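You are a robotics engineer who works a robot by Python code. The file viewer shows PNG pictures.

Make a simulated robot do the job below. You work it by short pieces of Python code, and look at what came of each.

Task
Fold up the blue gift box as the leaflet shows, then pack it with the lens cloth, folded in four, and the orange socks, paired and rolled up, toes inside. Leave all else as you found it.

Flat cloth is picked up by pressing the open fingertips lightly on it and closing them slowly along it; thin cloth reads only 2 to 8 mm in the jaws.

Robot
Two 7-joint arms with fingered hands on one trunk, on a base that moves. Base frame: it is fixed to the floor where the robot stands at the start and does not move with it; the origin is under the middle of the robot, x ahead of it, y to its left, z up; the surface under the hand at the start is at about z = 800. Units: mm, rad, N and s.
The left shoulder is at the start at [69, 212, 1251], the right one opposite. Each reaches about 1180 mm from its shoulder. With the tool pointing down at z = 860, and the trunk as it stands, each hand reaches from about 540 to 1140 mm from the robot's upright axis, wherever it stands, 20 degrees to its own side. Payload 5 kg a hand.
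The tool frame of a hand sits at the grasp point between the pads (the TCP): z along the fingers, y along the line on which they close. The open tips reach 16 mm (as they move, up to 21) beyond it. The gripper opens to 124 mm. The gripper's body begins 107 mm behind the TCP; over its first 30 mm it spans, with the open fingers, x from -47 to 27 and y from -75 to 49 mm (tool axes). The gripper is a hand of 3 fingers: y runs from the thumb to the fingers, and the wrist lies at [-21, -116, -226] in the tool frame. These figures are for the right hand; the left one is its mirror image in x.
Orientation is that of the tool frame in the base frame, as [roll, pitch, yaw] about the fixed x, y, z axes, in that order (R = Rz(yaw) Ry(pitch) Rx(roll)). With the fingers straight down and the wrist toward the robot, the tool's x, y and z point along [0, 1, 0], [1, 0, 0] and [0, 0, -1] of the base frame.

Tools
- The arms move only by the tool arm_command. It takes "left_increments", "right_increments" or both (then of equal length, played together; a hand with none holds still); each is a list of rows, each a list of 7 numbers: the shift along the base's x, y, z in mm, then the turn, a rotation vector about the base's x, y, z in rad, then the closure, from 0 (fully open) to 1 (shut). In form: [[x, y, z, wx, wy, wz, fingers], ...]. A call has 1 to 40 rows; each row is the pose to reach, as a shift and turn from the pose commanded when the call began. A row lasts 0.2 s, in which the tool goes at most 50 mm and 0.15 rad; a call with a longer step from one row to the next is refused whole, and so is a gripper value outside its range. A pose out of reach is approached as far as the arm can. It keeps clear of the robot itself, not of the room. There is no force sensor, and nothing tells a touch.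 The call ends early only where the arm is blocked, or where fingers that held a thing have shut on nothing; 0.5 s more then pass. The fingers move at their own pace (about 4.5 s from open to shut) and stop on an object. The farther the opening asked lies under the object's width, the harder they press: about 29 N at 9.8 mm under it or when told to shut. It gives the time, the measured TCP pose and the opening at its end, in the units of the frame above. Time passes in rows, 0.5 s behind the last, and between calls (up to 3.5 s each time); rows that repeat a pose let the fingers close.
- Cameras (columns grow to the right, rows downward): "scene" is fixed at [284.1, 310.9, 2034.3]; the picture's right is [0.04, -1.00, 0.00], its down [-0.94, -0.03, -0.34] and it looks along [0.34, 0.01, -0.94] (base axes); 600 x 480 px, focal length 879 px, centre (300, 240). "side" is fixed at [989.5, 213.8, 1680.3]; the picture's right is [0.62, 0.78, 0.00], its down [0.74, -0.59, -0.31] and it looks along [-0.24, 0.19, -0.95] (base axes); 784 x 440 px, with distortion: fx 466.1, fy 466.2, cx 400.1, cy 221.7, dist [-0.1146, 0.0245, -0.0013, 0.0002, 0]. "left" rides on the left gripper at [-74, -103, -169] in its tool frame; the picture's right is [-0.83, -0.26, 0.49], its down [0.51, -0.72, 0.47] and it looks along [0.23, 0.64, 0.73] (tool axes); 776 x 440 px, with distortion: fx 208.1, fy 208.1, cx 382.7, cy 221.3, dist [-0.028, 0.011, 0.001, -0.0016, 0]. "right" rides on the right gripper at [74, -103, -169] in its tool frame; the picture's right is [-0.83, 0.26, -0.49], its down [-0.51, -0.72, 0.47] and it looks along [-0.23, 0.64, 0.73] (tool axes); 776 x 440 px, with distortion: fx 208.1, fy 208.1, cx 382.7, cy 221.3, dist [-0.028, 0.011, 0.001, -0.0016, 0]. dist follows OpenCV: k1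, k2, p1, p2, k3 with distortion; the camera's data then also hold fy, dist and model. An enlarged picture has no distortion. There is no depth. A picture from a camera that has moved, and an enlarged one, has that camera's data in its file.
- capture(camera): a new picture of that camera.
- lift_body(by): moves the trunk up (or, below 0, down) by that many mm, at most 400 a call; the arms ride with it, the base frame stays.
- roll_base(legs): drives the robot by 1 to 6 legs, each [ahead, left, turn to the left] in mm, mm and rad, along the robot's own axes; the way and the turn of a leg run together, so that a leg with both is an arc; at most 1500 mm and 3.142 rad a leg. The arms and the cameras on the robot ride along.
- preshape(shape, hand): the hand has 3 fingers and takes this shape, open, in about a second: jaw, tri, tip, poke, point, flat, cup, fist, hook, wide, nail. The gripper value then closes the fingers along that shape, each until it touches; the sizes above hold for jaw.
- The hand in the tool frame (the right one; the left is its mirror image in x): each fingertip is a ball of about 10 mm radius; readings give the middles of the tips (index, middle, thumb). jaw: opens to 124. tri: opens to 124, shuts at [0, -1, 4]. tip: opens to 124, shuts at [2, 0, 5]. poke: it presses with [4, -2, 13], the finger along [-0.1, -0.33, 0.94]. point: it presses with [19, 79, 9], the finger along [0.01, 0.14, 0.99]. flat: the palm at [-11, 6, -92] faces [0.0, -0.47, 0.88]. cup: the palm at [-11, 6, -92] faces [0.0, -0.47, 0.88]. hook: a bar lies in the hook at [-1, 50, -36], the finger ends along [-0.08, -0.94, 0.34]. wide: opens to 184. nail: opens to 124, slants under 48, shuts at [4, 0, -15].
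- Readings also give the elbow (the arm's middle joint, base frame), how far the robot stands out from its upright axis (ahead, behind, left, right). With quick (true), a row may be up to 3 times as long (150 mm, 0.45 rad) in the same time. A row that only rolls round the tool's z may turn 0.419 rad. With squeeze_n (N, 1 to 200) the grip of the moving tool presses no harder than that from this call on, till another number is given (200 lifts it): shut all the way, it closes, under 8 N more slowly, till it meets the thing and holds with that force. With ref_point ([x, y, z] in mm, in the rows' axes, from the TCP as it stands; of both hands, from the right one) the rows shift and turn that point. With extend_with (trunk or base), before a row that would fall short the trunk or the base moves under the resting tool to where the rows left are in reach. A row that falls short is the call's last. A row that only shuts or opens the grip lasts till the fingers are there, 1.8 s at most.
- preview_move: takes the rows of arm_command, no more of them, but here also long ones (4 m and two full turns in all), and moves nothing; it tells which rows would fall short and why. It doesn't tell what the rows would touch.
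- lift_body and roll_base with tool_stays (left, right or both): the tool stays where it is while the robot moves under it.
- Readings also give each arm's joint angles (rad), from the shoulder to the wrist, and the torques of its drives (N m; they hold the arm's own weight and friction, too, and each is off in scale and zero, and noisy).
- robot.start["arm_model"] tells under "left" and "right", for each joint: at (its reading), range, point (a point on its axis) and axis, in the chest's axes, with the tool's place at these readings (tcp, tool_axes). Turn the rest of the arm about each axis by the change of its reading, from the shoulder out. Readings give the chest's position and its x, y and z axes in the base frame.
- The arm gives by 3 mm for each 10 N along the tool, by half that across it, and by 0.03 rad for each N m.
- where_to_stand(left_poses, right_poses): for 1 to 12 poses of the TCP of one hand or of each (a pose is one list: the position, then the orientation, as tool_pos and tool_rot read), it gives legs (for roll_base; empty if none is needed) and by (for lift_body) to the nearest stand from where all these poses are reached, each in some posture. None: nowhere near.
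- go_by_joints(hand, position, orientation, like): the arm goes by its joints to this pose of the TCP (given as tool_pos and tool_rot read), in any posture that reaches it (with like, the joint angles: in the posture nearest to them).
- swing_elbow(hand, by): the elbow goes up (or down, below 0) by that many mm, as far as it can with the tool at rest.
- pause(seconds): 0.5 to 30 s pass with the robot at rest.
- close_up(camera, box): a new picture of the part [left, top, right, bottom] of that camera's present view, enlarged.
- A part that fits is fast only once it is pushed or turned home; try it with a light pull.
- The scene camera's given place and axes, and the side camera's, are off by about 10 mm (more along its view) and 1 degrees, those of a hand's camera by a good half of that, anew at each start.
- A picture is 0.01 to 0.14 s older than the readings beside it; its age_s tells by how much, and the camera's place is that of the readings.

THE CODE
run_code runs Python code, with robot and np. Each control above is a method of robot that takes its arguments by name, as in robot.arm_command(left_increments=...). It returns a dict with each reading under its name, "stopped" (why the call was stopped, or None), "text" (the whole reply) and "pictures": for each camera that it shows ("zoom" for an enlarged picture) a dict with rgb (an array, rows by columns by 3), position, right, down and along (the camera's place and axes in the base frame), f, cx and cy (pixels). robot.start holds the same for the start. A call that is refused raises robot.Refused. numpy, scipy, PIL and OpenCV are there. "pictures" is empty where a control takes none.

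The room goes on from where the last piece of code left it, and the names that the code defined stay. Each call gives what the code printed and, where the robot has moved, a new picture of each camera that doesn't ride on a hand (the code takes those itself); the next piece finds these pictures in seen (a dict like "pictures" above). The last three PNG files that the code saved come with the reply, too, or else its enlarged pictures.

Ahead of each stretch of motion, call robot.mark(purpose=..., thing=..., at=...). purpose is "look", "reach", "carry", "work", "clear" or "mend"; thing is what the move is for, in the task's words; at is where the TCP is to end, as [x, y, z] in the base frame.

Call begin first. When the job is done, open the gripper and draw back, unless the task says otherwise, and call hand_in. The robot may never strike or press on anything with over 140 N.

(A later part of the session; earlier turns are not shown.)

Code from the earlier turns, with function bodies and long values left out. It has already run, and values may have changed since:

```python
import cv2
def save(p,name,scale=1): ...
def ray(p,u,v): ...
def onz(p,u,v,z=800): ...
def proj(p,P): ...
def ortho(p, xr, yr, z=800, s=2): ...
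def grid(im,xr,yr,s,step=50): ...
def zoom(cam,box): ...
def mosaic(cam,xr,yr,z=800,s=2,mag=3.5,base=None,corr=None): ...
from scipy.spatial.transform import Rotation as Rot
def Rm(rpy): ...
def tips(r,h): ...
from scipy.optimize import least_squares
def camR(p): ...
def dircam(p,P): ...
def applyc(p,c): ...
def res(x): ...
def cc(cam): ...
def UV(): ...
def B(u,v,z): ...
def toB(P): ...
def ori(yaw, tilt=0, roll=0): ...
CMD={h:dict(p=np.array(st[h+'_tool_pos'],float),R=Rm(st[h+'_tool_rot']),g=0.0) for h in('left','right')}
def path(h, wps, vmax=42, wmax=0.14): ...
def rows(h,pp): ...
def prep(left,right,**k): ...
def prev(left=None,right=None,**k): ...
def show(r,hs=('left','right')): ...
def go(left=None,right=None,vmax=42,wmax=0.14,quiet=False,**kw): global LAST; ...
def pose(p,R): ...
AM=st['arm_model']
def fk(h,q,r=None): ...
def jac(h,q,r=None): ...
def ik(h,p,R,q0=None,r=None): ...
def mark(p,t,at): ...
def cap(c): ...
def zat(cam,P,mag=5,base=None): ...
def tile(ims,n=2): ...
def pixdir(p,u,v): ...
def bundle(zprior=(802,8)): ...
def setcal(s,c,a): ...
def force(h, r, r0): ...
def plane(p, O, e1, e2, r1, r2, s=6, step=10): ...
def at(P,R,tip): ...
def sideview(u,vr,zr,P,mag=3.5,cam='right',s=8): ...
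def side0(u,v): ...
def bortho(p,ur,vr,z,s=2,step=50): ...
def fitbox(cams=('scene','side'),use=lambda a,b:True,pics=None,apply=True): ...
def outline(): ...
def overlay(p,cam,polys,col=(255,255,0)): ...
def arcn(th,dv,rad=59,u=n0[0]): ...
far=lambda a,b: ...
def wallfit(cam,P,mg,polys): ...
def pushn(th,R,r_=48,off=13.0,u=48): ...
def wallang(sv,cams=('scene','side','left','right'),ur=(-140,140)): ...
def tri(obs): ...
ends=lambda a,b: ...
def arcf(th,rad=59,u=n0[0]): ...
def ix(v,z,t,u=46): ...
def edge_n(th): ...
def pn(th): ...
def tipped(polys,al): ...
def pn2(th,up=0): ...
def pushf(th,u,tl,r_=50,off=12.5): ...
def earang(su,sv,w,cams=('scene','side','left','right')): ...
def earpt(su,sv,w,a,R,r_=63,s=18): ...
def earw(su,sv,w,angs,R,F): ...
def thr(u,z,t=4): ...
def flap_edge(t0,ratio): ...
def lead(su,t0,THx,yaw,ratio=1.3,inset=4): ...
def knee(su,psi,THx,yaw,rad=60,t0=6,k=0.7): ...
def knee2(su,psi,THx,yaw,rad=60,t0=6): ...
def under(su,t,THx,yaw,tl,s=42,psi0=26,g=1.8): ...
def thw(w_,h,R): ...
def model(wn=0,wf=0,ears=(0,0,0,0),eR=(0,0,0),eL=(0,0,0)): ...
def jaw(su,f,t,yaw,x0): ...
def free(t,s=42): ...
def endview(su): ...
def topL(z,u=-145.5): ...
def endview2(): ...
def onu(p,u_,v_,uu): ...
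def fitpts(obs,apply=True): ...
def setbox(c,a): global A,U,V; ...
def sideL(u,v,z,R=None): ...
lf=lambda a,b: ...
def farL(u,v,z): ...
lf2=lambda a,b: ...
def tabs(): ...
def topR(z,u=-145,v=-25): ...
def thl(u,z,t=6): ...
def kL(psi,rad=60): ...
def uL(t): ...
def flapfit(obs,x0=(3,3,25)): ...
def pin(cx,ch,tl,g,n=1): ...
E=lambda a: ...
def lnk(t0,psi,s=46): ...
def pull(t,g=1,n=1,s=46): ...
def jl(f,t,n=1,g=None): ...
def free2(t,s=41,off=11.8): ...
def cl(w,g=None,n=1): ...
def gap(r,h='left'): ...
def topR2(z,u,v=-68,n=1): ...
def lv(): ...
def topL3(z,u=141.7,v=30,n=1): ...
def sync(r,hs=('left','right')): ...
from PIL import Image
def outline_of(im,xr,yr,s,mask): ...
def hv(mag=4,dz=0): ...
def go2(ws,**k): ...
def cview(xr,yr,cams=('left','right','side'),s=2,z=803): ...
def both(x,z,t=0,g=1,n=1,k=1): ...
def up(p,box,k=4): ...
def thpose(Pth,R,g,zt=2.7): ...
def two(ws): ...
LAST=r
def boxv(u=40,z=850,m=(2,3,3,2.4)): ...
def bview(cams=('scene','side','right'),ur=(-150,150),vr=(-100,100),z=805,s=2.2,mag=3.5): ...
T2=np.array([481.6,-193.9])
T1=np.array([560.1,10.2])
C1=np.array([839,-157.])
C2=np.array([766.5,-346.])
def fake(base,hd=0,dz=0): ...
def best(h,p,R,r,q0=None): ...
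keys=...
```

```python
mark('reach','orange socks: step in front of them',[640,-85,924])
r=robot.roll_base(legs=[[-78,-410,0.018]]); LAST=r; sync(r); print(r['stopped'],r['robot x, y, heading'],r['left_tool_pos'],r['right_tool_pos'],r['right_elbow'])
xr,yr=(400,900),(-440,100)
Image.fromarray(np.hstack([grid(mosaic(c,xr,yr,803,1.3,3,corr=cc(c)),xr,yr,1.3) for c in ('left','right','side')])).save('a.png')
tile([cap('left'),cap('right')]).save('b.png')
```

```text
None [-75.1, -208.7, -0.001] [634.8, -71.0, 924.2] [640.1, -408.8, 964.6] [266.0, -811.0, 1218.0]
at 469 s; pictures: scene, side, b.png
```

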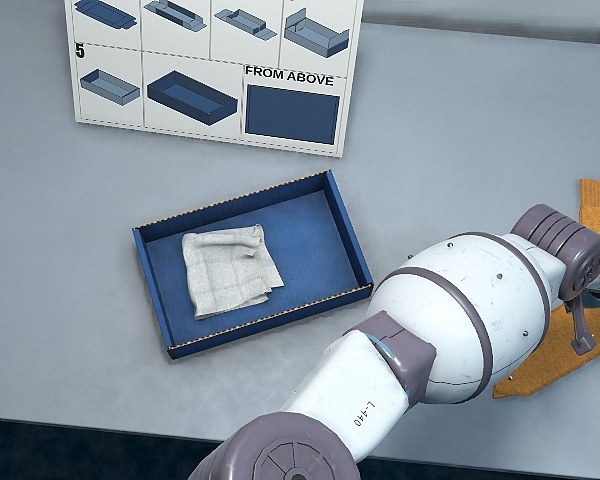

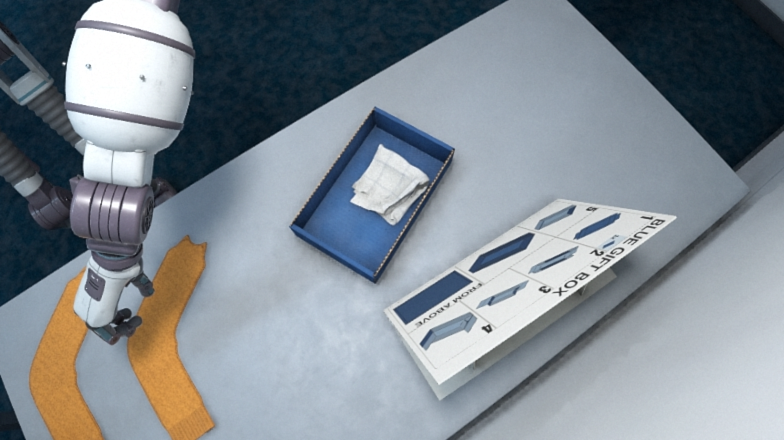

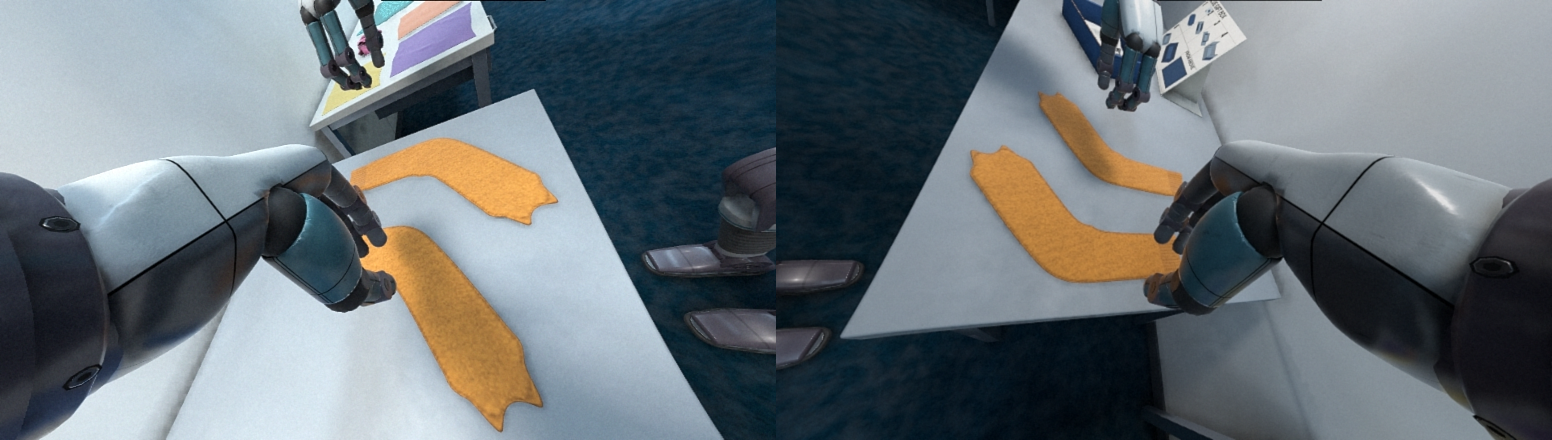

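```python
ims=[grid(mosaic(c,xr,yr,803,1.3,3,corr=cc(c)),xr,yr,1.3) for c in ('left','right','side')]
tile(ims,2).save('c.png')
```

```text
at 469 s; pictures: c.png
```

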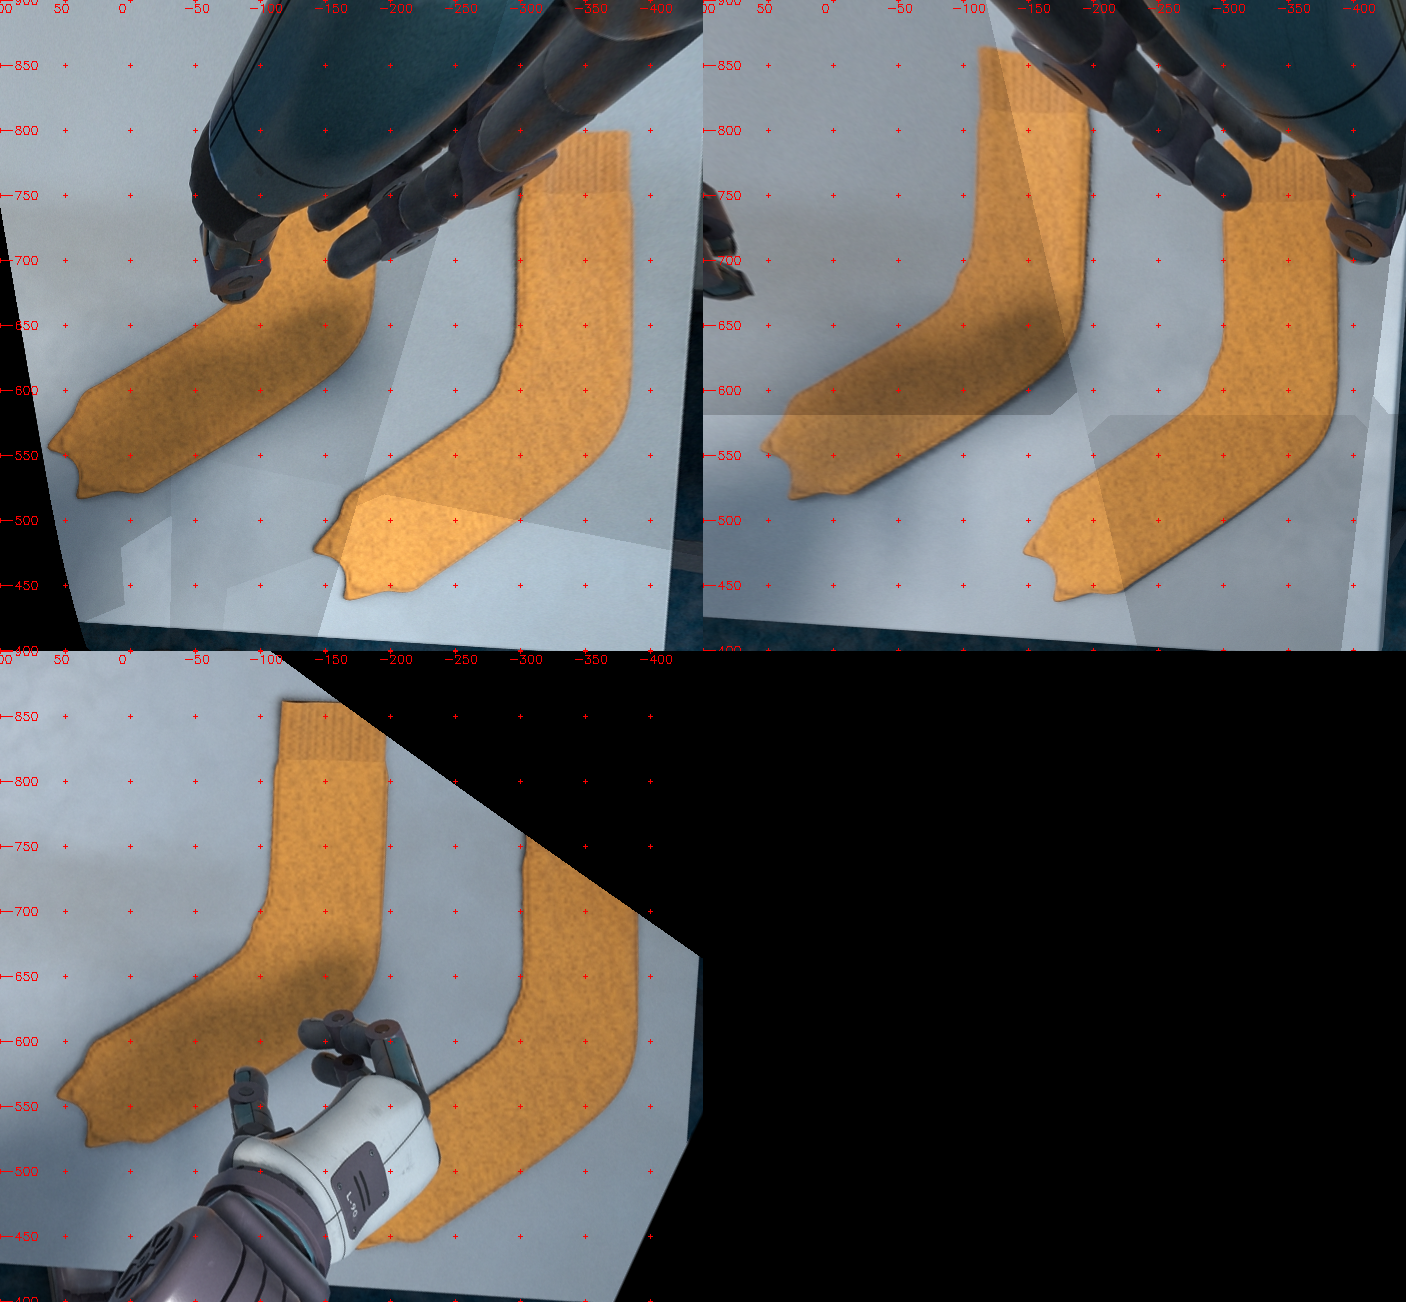

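```python
T2=np.array([481.,-191.]); C2=np.array([769.,-343.])
q,e,m,el=best('left',np.r_[T2,895],ori(-56.5),LAST,np.array([1.4,0.85,-1.35,2.15,0.9,-0.95,0.33])); print(q.round(2),e,m,el.round())
mark('reach','orange socks: toe of the right sock',np.r_[T2,895])
r=robot.go_by_joints(hand='left',position=[float(T2[0]),float(T2[1]),895.],orientation=Rot.from_matrix(ori(-56.5)).as_euler('xyz').tolist(),like=q.tolist()); LAST=r; sync(r); print(r['stopped'],r['clock']); show(r); print(r['left_elbow'])
```

```text
[ 1.6   0.85 -1.4   2.23  0.99 -1.02  0.43] 0.004330453717159605 0.2815019964518899 [ 306.  341. 1112.]
None 478.1
left [480.4, -191.3, 894.7] err [0. 0. 0.] [0. 0. 0.] w 29.6 tips [[-8.2, 25.2, 4.8], [15.8, 24.1, 4.8], [-0.2, -25.5, 3.9]] 
   q [1.557, 0.848, -1.363, 2.234, 0.986, -1.035, 0.422] tau [30.09, 4.3, 14.2, 4.12, -1.3, 1.3, 0.04]
right [640.0, -410.3, 964.4] err [0. 0. 0.] [0. 0. 0.] w 33.1 tips [[9.6, 25.8, 5.0], [-15.1, 26.9, 5.1], [-0.3, -27.6, 4.8]] 
   q [1.906, 1.03, -1.541, 1.827, 1.676, -0.888, -0.316] tau [34.71, 1.08, 18.82, 1.31, 0.62, 1.06, 0.04]
[301.1, 340.1, 1102.0]
at 478 s; pictures: scene, side
```

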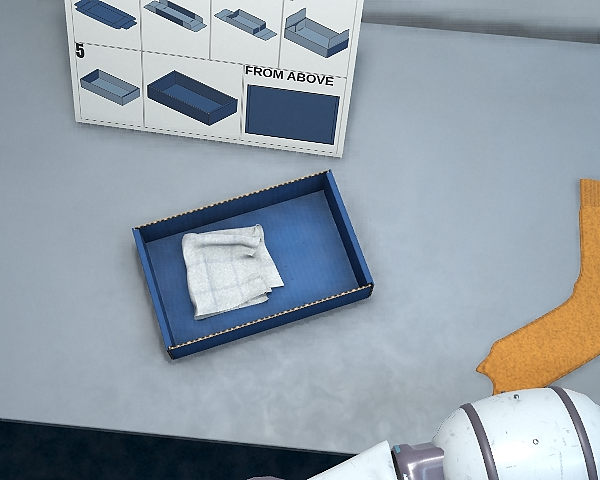

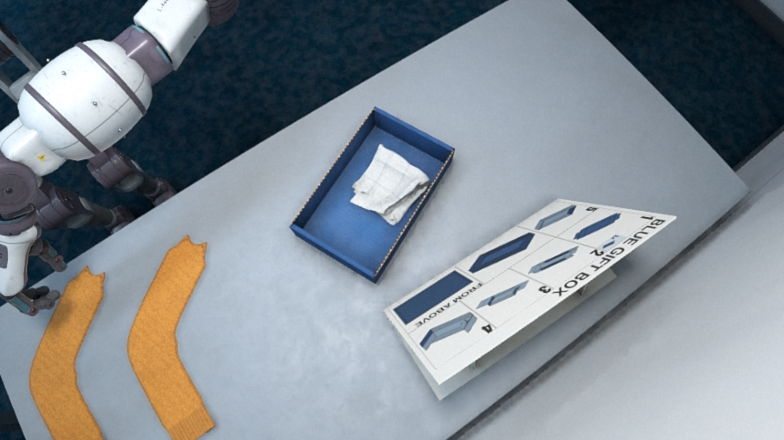

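```python
def smask(im):
    h=cv2.cvtColor(np.ascontiguousarray(im),cv2.COLOR_RGB2HSV); return ((h[...,0]>8)&(h[...,0]<26)&(h[...,1]>90)).astype(np.uint8)
im0=mosaic('side',xr,yr,803,1.5,3,corr=cc('side')); cs,_=cv2.findContours(smask(im0),cv2.RETR_EXTERNAL,cv2.CHAIN_APPROX_NONE)
cs=sorted(cs,key=cv2.contourArea)[::-1][:2]; OUT=[np.stack([xr[1]-c[:,0,1]/1.5,yr[1]-c[:,0,0]/1.5],1) for c in cs]; S1=max(OUT,key=lambda o:o[:,1].mean()); print([o.mean(0).round() for o in OUT])
def sview(xr,yr,cams=('left','right','side'),s=2,z=804,n=3,out=True):
    ims=[]
    for c in cams:
        im=grid(mosaic(c,xr,yr,z,s,3,corr=cc(c)),xr,yr,s)
        if out: cv2.polylines(im,[np.stack([(yr[1]-S1[:,1])*s,(xr[1]-S1[:,0])*s],1).astype(np.int32)],True,(0,255,255),1)
        ims.append(im)
    return tile(ims,n)
mark('reach','orange socks: toe and cuff of the right sock',np.r_[T2,838])
RT=ori(-56.5,0.5); RC=ori(90.5,0.5)
r=go(left=[(np.r_[T2,890],RT,0.8,3),(np.r_[T2,840],RT,0.8,3)],right=[(np.r_[C2+[-25,-12],885],ori(85),0.8,4),(np.r_[C2,840],RC,0.8,2)])
a=sview((410,560),(-270,-120),('left',),3,n=1,out=False); b=sview((700,850),(-420,-270),('right',),3,n=1,out=False)
tile([np.asarray(a),np.asarray(b)]).save('a.png')
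```

```text
[array([679., -98.]), array([ 586., -288.])]
t 480.4
left [481.7, -190.5, 840.1] err [0.7 0.5 0.1] [ 0.006  0.004 -0.005] w 25.2 tips [[-8.0, 22.4, 5.8], [16.3, 22.1, 5.6], [0.3, -24.1, 3.3]] 
   q [1.482, 0.841, -1.393, 2.185, 0.909, -0.972, 0.391] tau [29.83, 5.74, 13.08, 6.18, -1.26, 1.23, 0.1]
right [769.4, -341.5, 840.6] err [0.4 1.5 0.6] [-0.     0.002 -0.002] w 25.5 tips [[9.0, 22.0, 5.0], [-15.9, 21.7, 3.9], [0.2, -24.1, 2.6]] 
   q [1.74, 0.569, -1.447, 1.096, 1.99, -1.15, -1.23] tau [47.68, 2.06, 15.59, 3.81, 1.29, 0.07, 0.12]
at 480 s; pictures: scene, side, a.png
```

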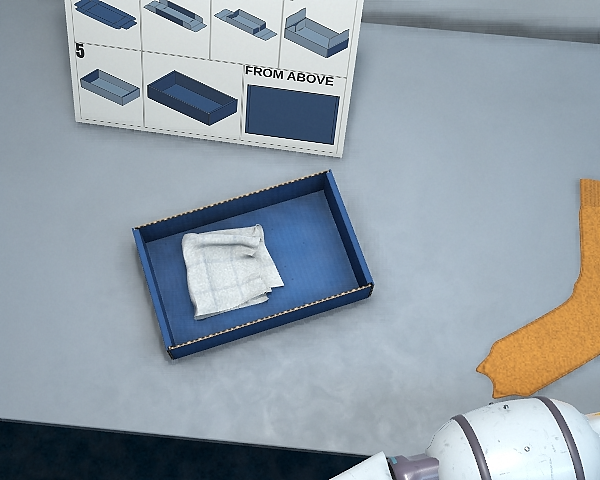

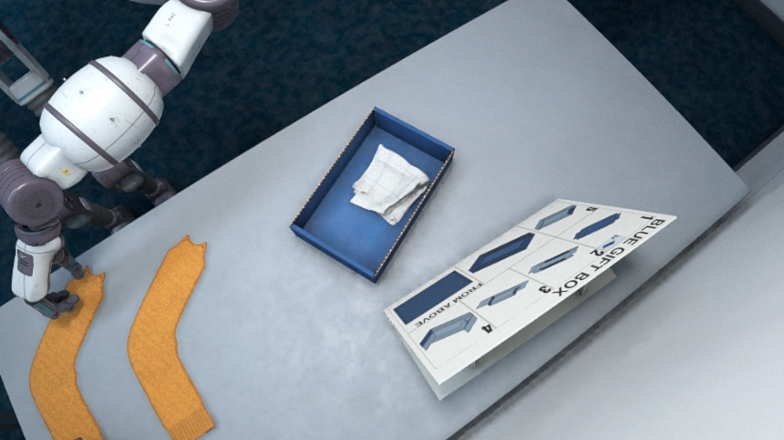

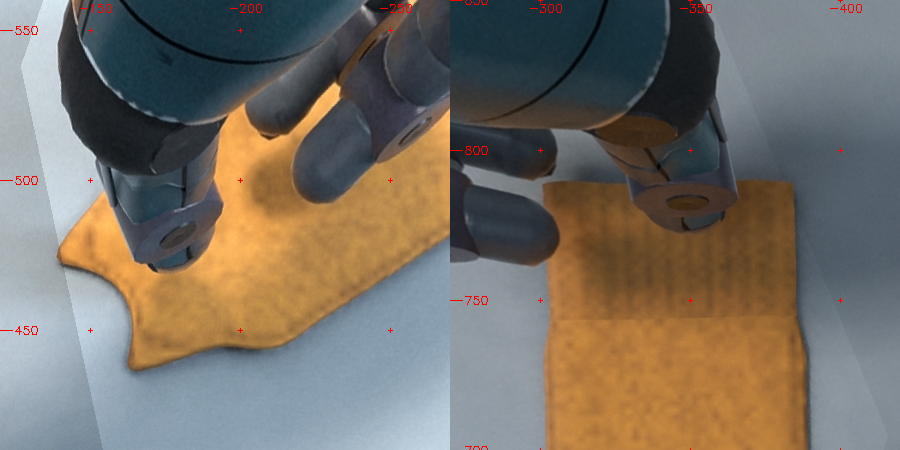

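```python
T2=np.array([478.,-186.]); C2=np.array([765.,-344.])
r=go(left=[(np.r_[T2,826],RT,0.8,1),(np.r_[T2,814],RT,0.8,2)],right=[(np.r_[C2,826],RC,0.8,1),(np.r_[C2,813],RC,0.8,2)])
```

```text
t 481.5
left [478.2, -185.7, 816.1] err [0.2 0.3 2.1] [ 0.004  0.003 -0.005] w 25.5 tips [[-8.0, 22.4, 5.8], [15.7, 21.5, 4.5], [0.3, -24.1, 3.3]] 
   q [1.443, 0.846, -1.407, 2.168, 0.871, -0.937, 0.38] tau [27.45, 5.45, 11.5, 6.54, -0.96, 0.69, 0.06]
right [765.1, -342.1, 815.5] err [0.1 1.9 2.5] [-0.     0.002 -0.002] w 25.8 tips [[8.8, 20.3, 5.5], [-15.9, 21.7, 3.9], [0.2, -24.1, 2.6]] 
   q [1.714, 0.562, -1.461, 1.08, 1.993, -1.124, -1.257] tau [44.19, 1.74, 13.33, 3.7, 0.78, 0.25, 0.03]
at 481 s; pictures: scene, side
```

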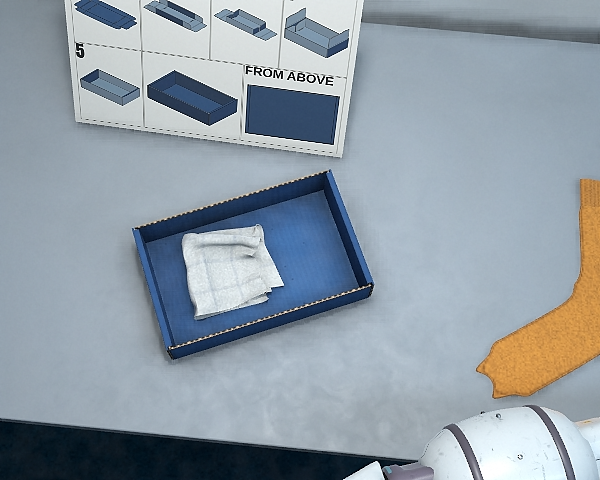

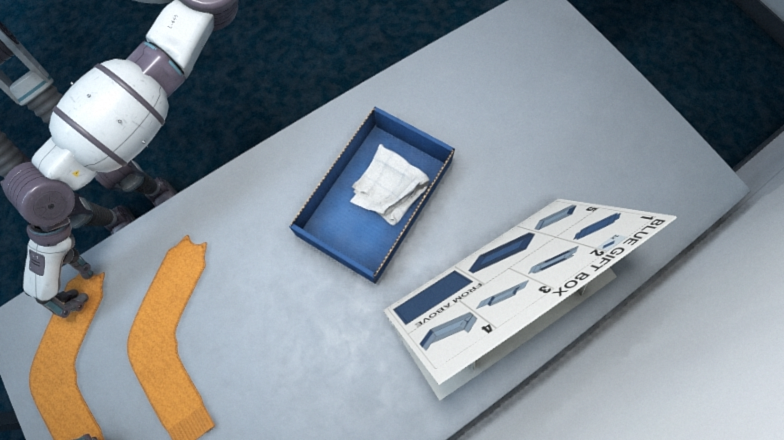

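```python
RT=ori(-56.5,1.5); RC=ori(90.5,1.5)
r=go(left=[(np.r_[T2,811.8],RT,0.8,1),(np.r_[T2,810.5],RT,1,9),(None,None,1,1)],right=[(np.r_[C2,811.2],RC,0.8,1),(np.r_[C2,810],RC,1,9),(None,None,1,1)],squeeze_n=20)
mark('carry','orange socks: right sock onto the left one',np.r_[T2+[5,10],850])
r=go(left=[(np.r_[T2,822],RT,1,1),(np.r_[T2+[5,8],850],RT,1,2)],right=[(np.r_[C2,822],RC,1,1),(np.r_[C2+[2,10],850],RC,1,2)])
tile([zat('left',np.r_[T2,830],2.5),zat('right',np.r_[C2,830],2.5),zat('right',np.r_[T2,830],4),zat('left',np.r_[C2,830],4)]).save('a.png')
```

```text
t 485.1
left [479.3, -186.1, 814.5] err [ 1.3 -0.1  4. ] [-0.001 -0.005 -0.004] w 2.6 tips [[-9.2, 7.2, 3.9], [15.9, 4.8, 1.9], [1.5, -3.7, 0.0]] 
   q [1.428, 0.857, -1.401, 2.169, 0.852, -0.908, 0.38] tau [24.21, 6.19, 8.84, 5.66, -0.79, 0.3, -0.06]
right [765.4, -342.7, 813.9] err [0.4 1.3 3.9] [ 0.     0.    -0.003] w 5.2 tips [[8.0, 9.5, 4.4], [-15.0, 8.0, 2.8], [0.6, -6.4, 1.1]] 
   q [1.705, 0.565, -1.449, 1.075, 2.004, -1.122, -1.272] tau [42.93, 1.5, 13.08, 3.8, 0.86, 0.11, 0.0]
t 486.2
left [483.8, -177.1, 850.7] err [0.8 0.9 0.7] [ 0.002 -0.001 -0.004] w 0.0 tips [[-7.8, 8.0, 5.2], [15.6, 7.1, 5.7], [0.9, -8.0, 2.3]] 
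   q [1.487, 0.881, -1.386, 2.201, 0.927, -0.939, 0.372] tau [29.42, 4.79, 13.52, 6.06, -1.11, 1.28, 0.09]
right [767.0, -331.8, 850.6] err [0.  2.2 0.6] [-0.002  0.002 -0.003] w 4.1 tips [[8.0, 9.5, 4.4], [-16.8, 7.3, 3.3], [-0.3, -6.8, 0.9]] 
   q [1.74, 0.571, -1.435, 1.117, 1.99, -1.147, -1.213] tau [47.85, 1.94, 16.17, 3.14, 1.36, 0.37, 0.0]
at 487 s; pictures: scene, side, a.png
```

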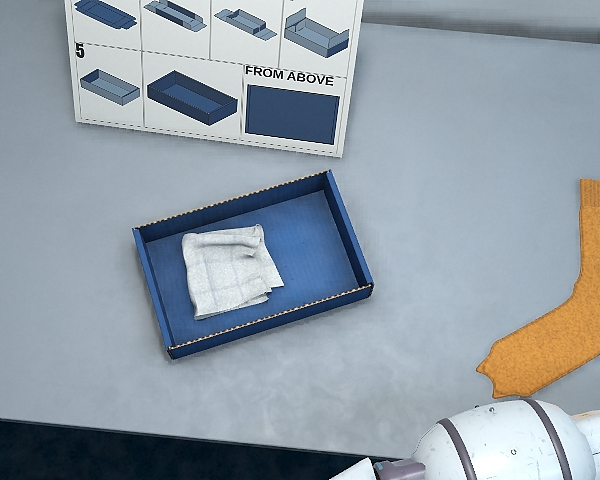

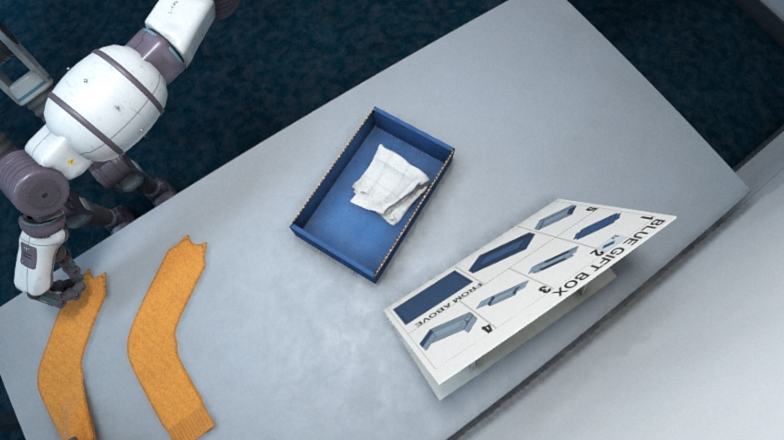

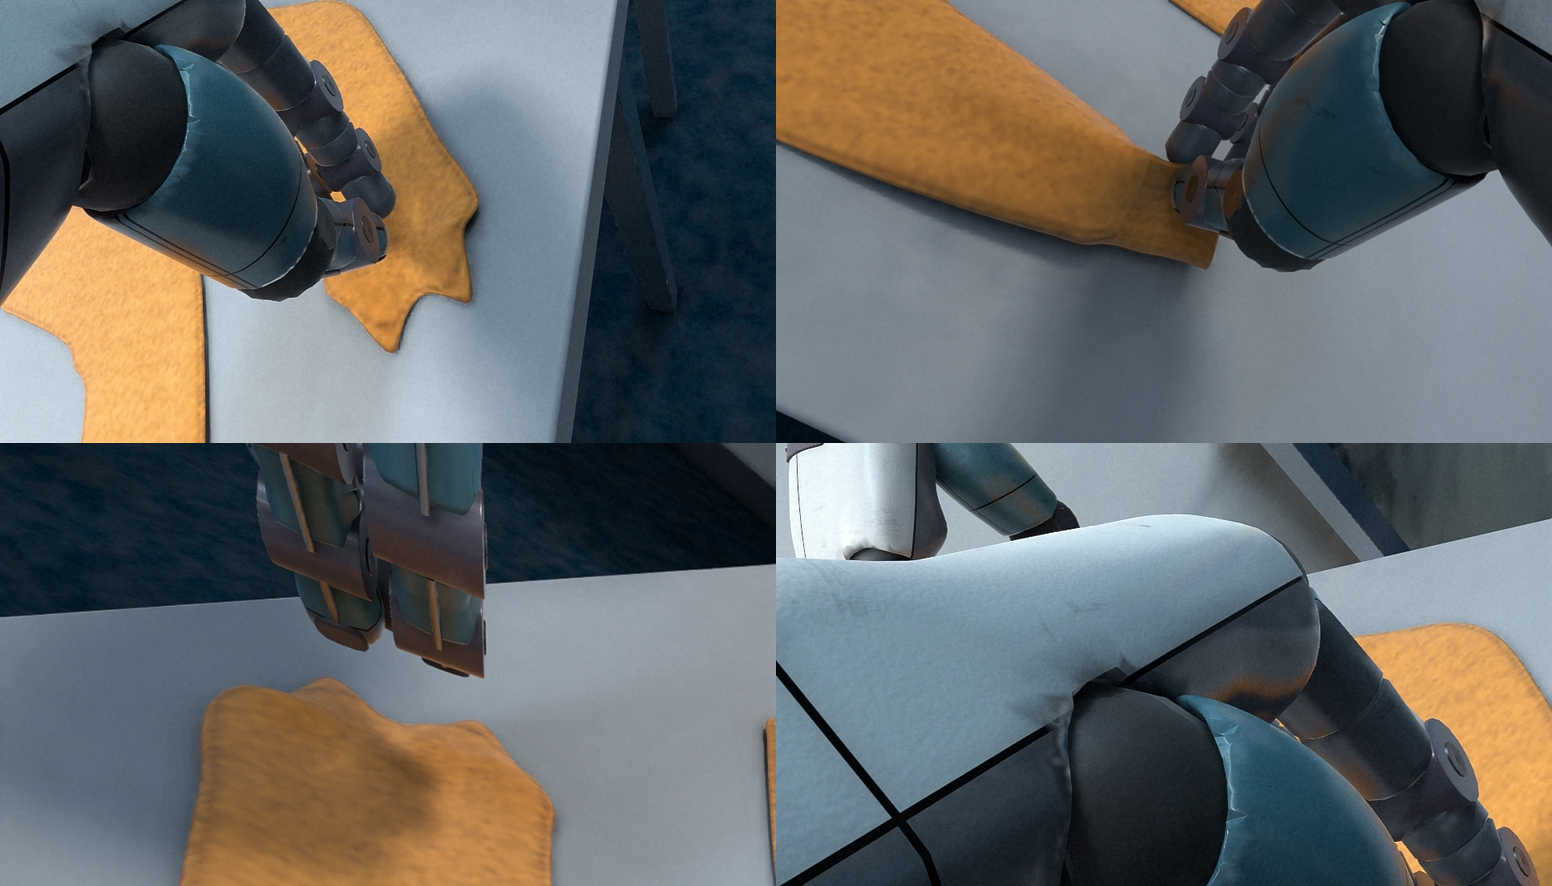

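```python
sview((410,680),(-400,-110),('left','side'),2.2,n=2,out=False).save('a.png')
```

```text
at 487 s; pictures: a.png
```

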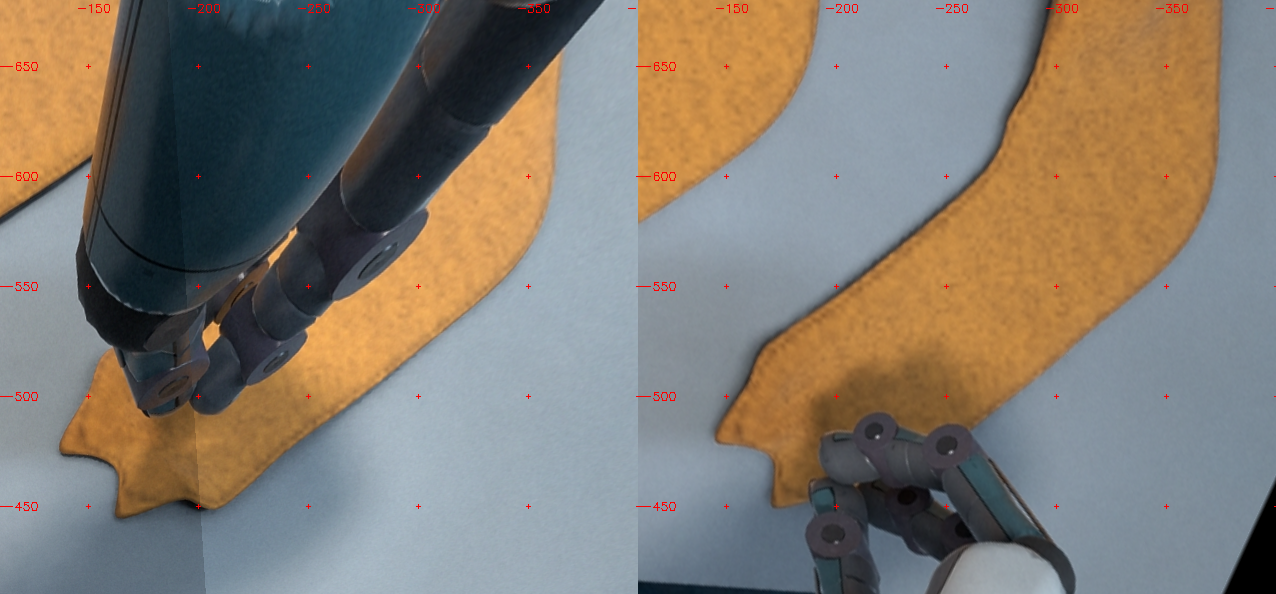

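```python
def dvec(a): a=np.radians(a); return np.array([np.cos(a),np.sin(a),0])
def fpose(Pf,R,g,zt=4.8,n=1):
    ty=(10+62*(1-g)) if g<0.93 else 10
    return (np.array(Pf)-R@np.array([0,ty,zt]),R,g,n)
d=dvec(-51); toe=np.array([459.5,-150.5,0]); RT=ori(-51,1)
Pf=toe+80*d
mark('mend','orange socks: pinch the toe again, wider',Pf+[0,0,811])
g0=0.635
r=go(left=[fpose(Pf+[0,0,832],RT,g0,n=8),fpose(Pf+[0,0,820],RT,g0),fpose(Pf+[0,0,807.5],RT,g0,n=2)])
w=[fpose(Pf+[0,0,807-1.0*i/11],RT,g) for i,g in enumerate(np.linspace(g0+0.03,1,12))]+[(None,None,1,2)]
r=go(left=w,squeeze_n=20)
PL=CMD['left']['p'].copy()
mark('carry','orange socks: right sock onto the left one',np.r_[PL[:2]+[3,6],850])
r=go(left=[(np.r_[PL[:2],822],RT,1,1),(np.r_[PL[:2]+[3,6],850],RT,1,2)])
tile([zat('left',PL+[0,0,20],2.5),zat('right',PL+[0,0,20],4),zat('side',PL+[0,0,20],4)]).save('a.png')
```

```text
t 489.6
left [490.3, -187.2, 815.9] err [1.  0.1 4.2] [ 0.001 -0.002 -0.009] w 46.1 tips [[-8.7, 32.8, 5.0], [15.6, 31.8, 4.7], [-0.5, -32.9, 3.3]] 
   q [1.419, 0.836, -1.384, 2.162, 0.794, -0.962, 0.485] tau [24.61, 5.62, 9.78, 5.73, -1.04, 0.4, 0.0]
t 493.1
left [504.4, -205.1, 815.4] err [ 0.9 -0.3  4.8] [-0.004 -0.003 -0.009] w 3.8 tips [[-9.0, 10.5, 4.7], [14.3, 6.7, 3.4], [-1.5, -8.0, 1.6]] 
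   q [1.442, 0.792, -1.393, 2.126, 0.798, -0.963, 0.492] tau [25.5, 4.78, 9.19, 4.64, -1.12, 0.24, -0.06]
t 494.2
left [506.9, -198.3, 850.2] err [0.4 0.5 0.2] [-0.002 -0.001 -0.009] w 2.0 tips [[-8.0, 10.0, 4.4], [16.1, 5.5, 3.8], [-0.8, -9.0, 2.8]] 
   q [1.482, 0.81, -1.361, 2.159, 0.86, -1.005, 0.483] tau [31.12, 4.34, 14.2, 6.21, -1.25, 1.17, 0.1]
at 494 s; pictures: scene, side, a.png
```

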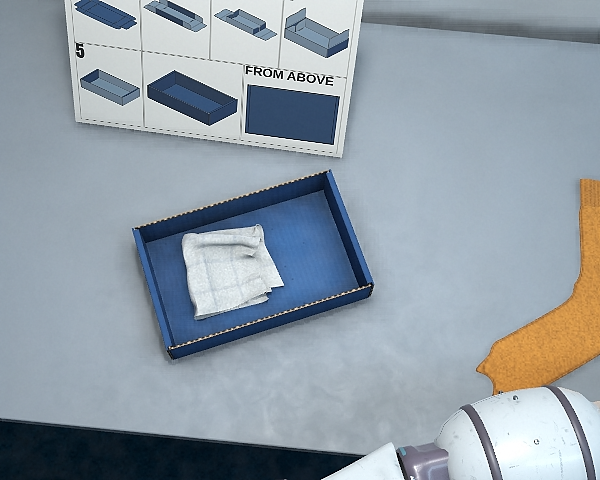

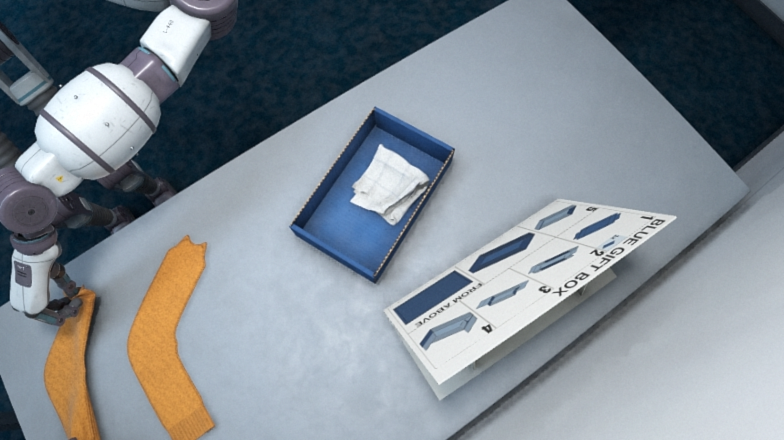

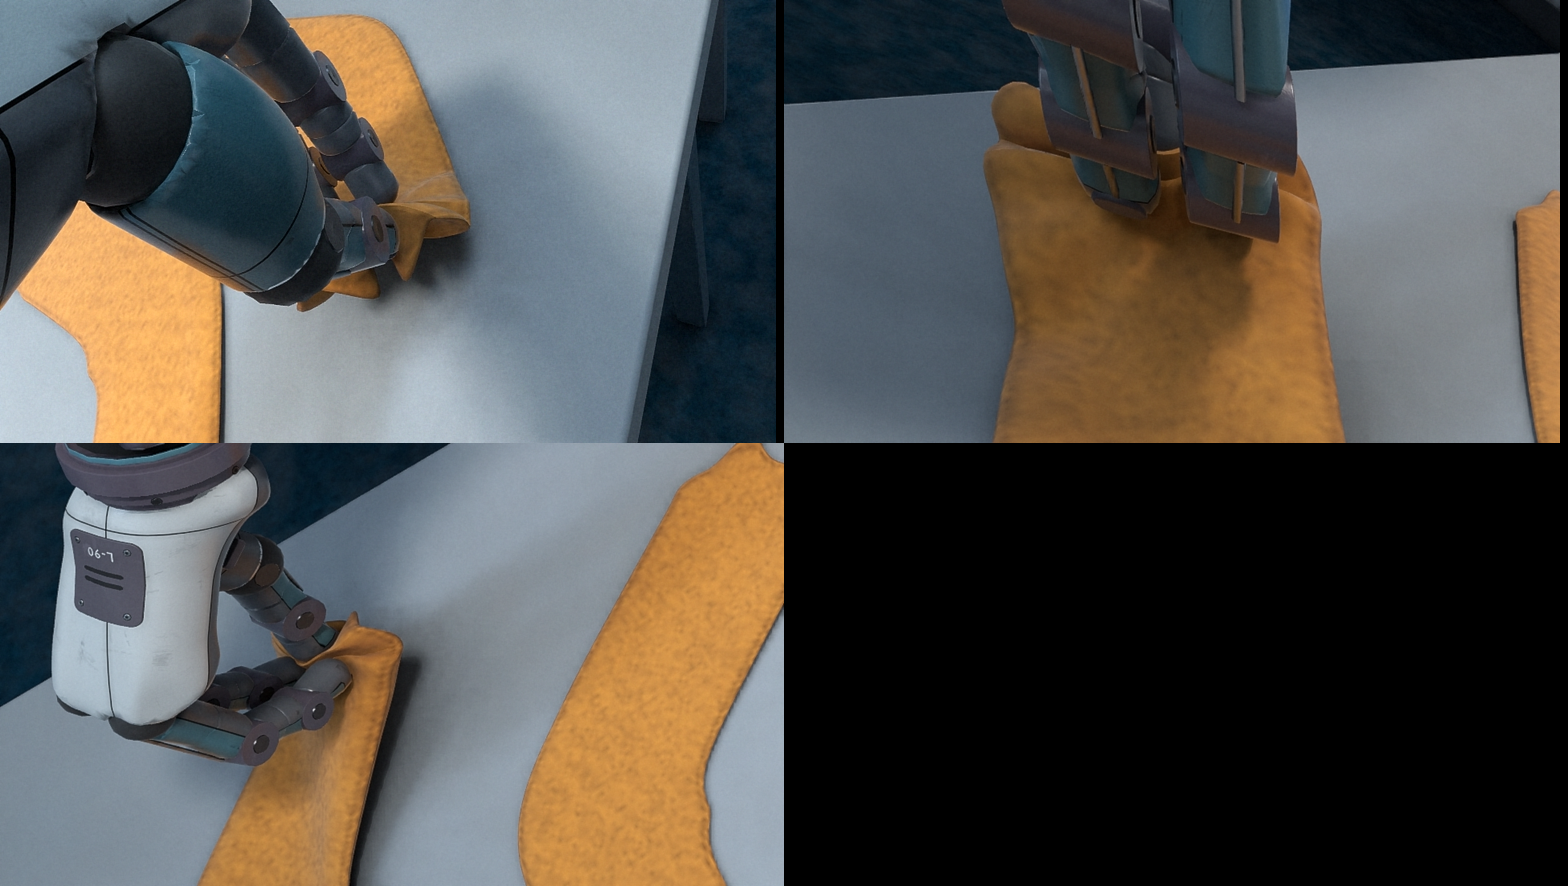

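```python
L0=np.array([506.,-199.]); L1=np.array([571.,-7.]); R0=np.array([767.,-334.]); R1=np.array([836.,-155.])
mark('carry','orange socks: right sock onto the left one',np.r_[L1,828])
Lw=[];Rw=[]
for f,z,n in ((0.15,880,1),(0.35,900,2),(0.6,895,2),(0.8,865,2),(0.96,832,2)):
    Lw.append((np.r_[L0+(L1-L0)*f+np.array([-3,2])*np.sin(np.pi*f),z],ori(-51-8*f,0),1,n)); Rw.append((np.r_[R0+(R1-R0)*f,z],ori(90.5-2.5*f,0),1,n))
r=go(left=Lw,right=Rw)
sview((480,900),(-260,110),('side','left','right'),1.6).save('a.png')
tile([zat('side',[690,-110,810],2.2),zat('right',[690,-110,810],1.8)]).save('b.png')
```

```text
t 496.7
left [568.7, -14.1, 832.1] err [0.7 0.3 0.1] [-0.001  0.004 -0.004] w 2.0 tips [[-8.0, 10.0, 4.4], [16.1, 5.5, 3.8], [-0.8, -9.0, 2.8]] 
   q [1.504, 1.073, -1.349, 1.948, 1.389, -0.803, -0.218] tau [28.72, 10.36, 14.79, 4.4, -0.59, 1.04, 0.05]
right [833.3, -161.1, 833.2] err [0.1 1.1 1.2] [0.004 0.002 0.001] w 0.9 tips [[9.4, 9.5, 4.5], [-15.6, 7.2, 3.4], [0.5, -5.6, 1.8]] 
   q [1.773, 0.157, -1.457, 0.668, 1.969, -1.127, -1.215] tau [52.25, -2.2, 11.33, 4.22, 1.27, 0.32, 0.09]
at 497 s; pictures: scene, side, a.png, b.png
```

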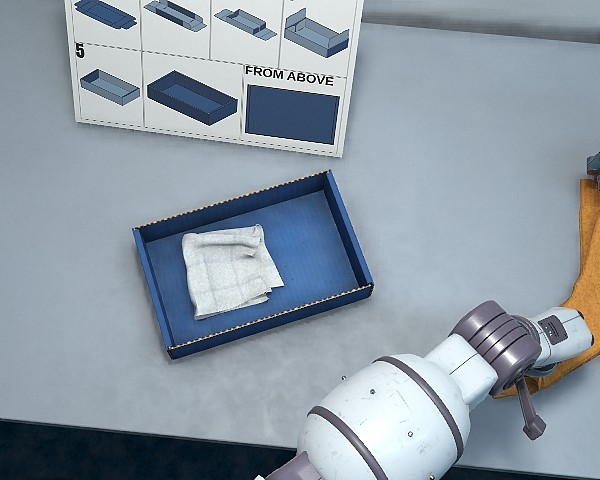

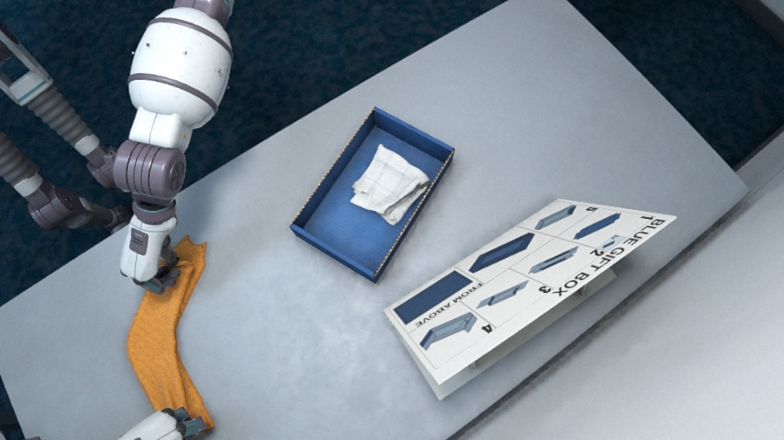

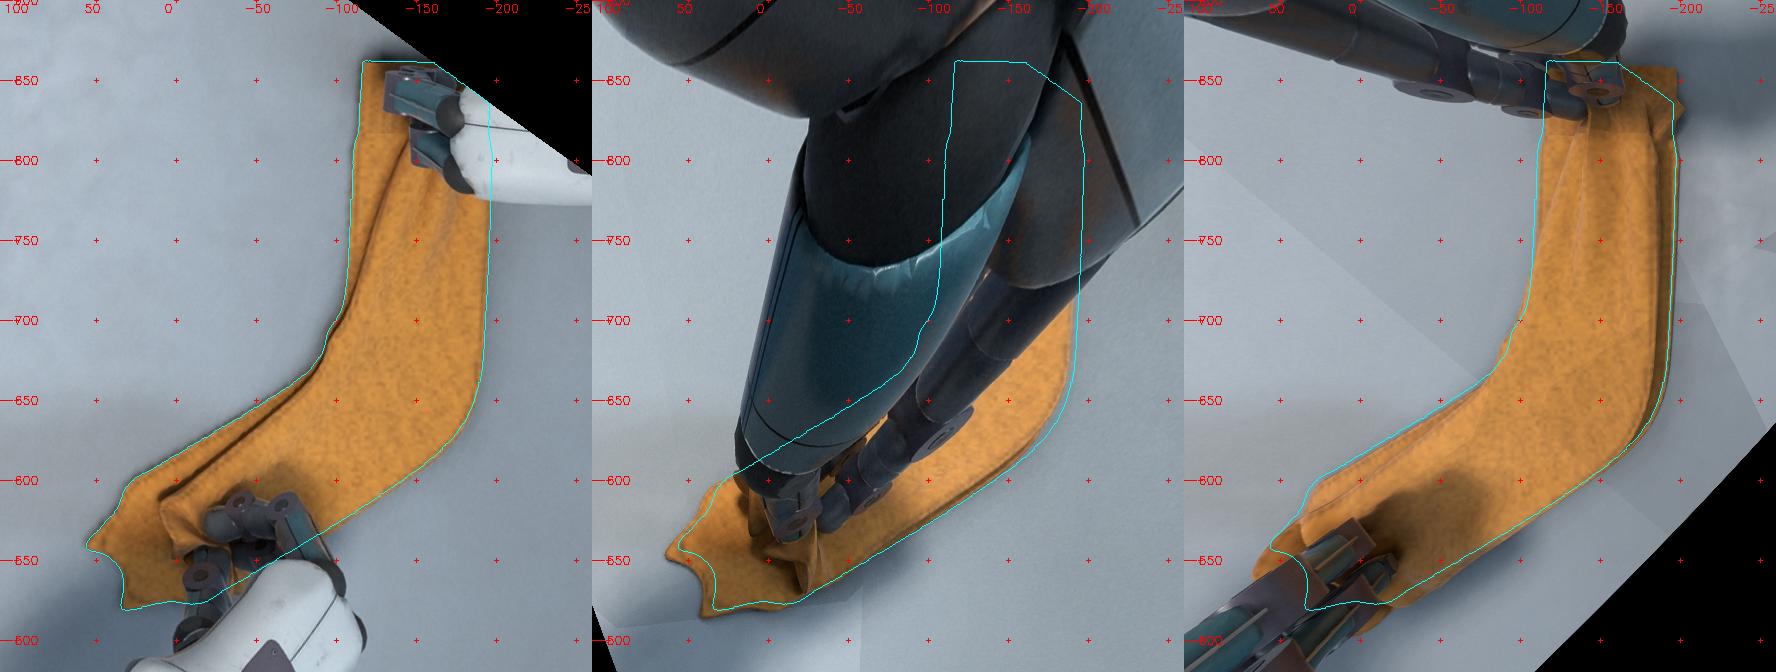

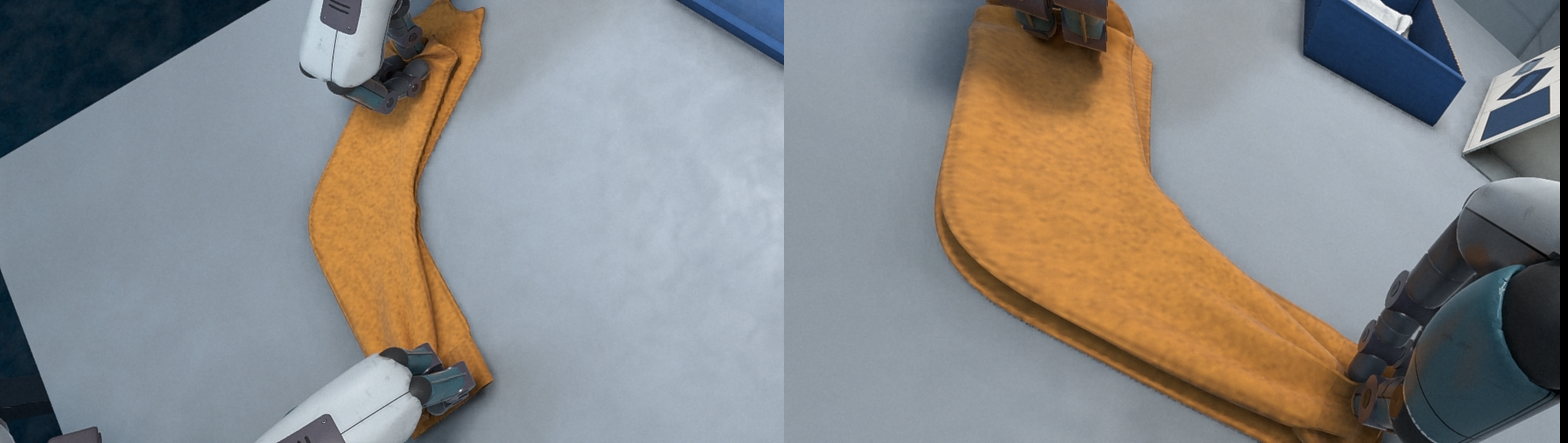

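```python
RT=ori(-59,0); RC=ori(88,0); d=dvec(-59)
L1=np.array([570.,-8.]); R1=np.array([835.,-157.])
r=go(left=[(np.r_[L1,822],RT,1,2)],right=[(np.r_[R1,823],RC,1,2)],quiet=True)
Pf=np.r_[L1,822]+RT@np.array([0,10,4.8])
mark('clear','orange socks: let the upper sock lie',[790,-230,900])
gs=np.linspace(0.94,0.52,11)
Lw=[fpose(Pf+d*i*0.6+[0,0,i*0.4],ori(-59,-i*0.8),g) for i,g in enumerate(gs)]
Rw=[(np.r_[R1,824],RC,0.78,5),(np.r_[R1,850],RC,0.74,1),([790,-230,900],ori(92),0.74,5)]
r=go(left=Lw,right=Rw)
sview((480,900),(-260,110),('side','right'),1.8,n=2).save('a.png')
tile([zat('side',[570,0,810],5),zat('right',[570,0,810],4),zat('left',[560,10,810],2.5),zat('right',[800,-150,810],2.5)]).save('b.png')
```

```text
t 501.0
left [559.2, 12.0, 831.9] err [0.9 0.5 0.4] [ 0.003 -0.001 -0.004] w 58.0 tips [[-7.6, 39.2, 5.6], [15.5, 38.7, 5.5], [0.5, -40.8, 3.7]] 
   q [1.545, 1.068, -1.365, 1.944, 1.37, -0.953, -0.197] tau [30.34, 10.0, 15.26, 4.68, -0.65, 1.01, 0.14]
right [790.0, -228.4, 900.1] err [0.  1.6 0.1] [-0.    -0.002 -0.   ] w 30.7 tips [[8.4, 24.3, 4.9], [-16.3, 26.3, 5.2], [-0.8, -27.2, 4.2]] 
   q [1.833, 0.398, -1.473, 1.028, 1.979, -1.164, -1.124] tau [50.02, -1.09, 15.72, 2.8, 1.48, 0.23, 0.1]
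at 501 s; pictures: scene, side, a.png, b.png
```

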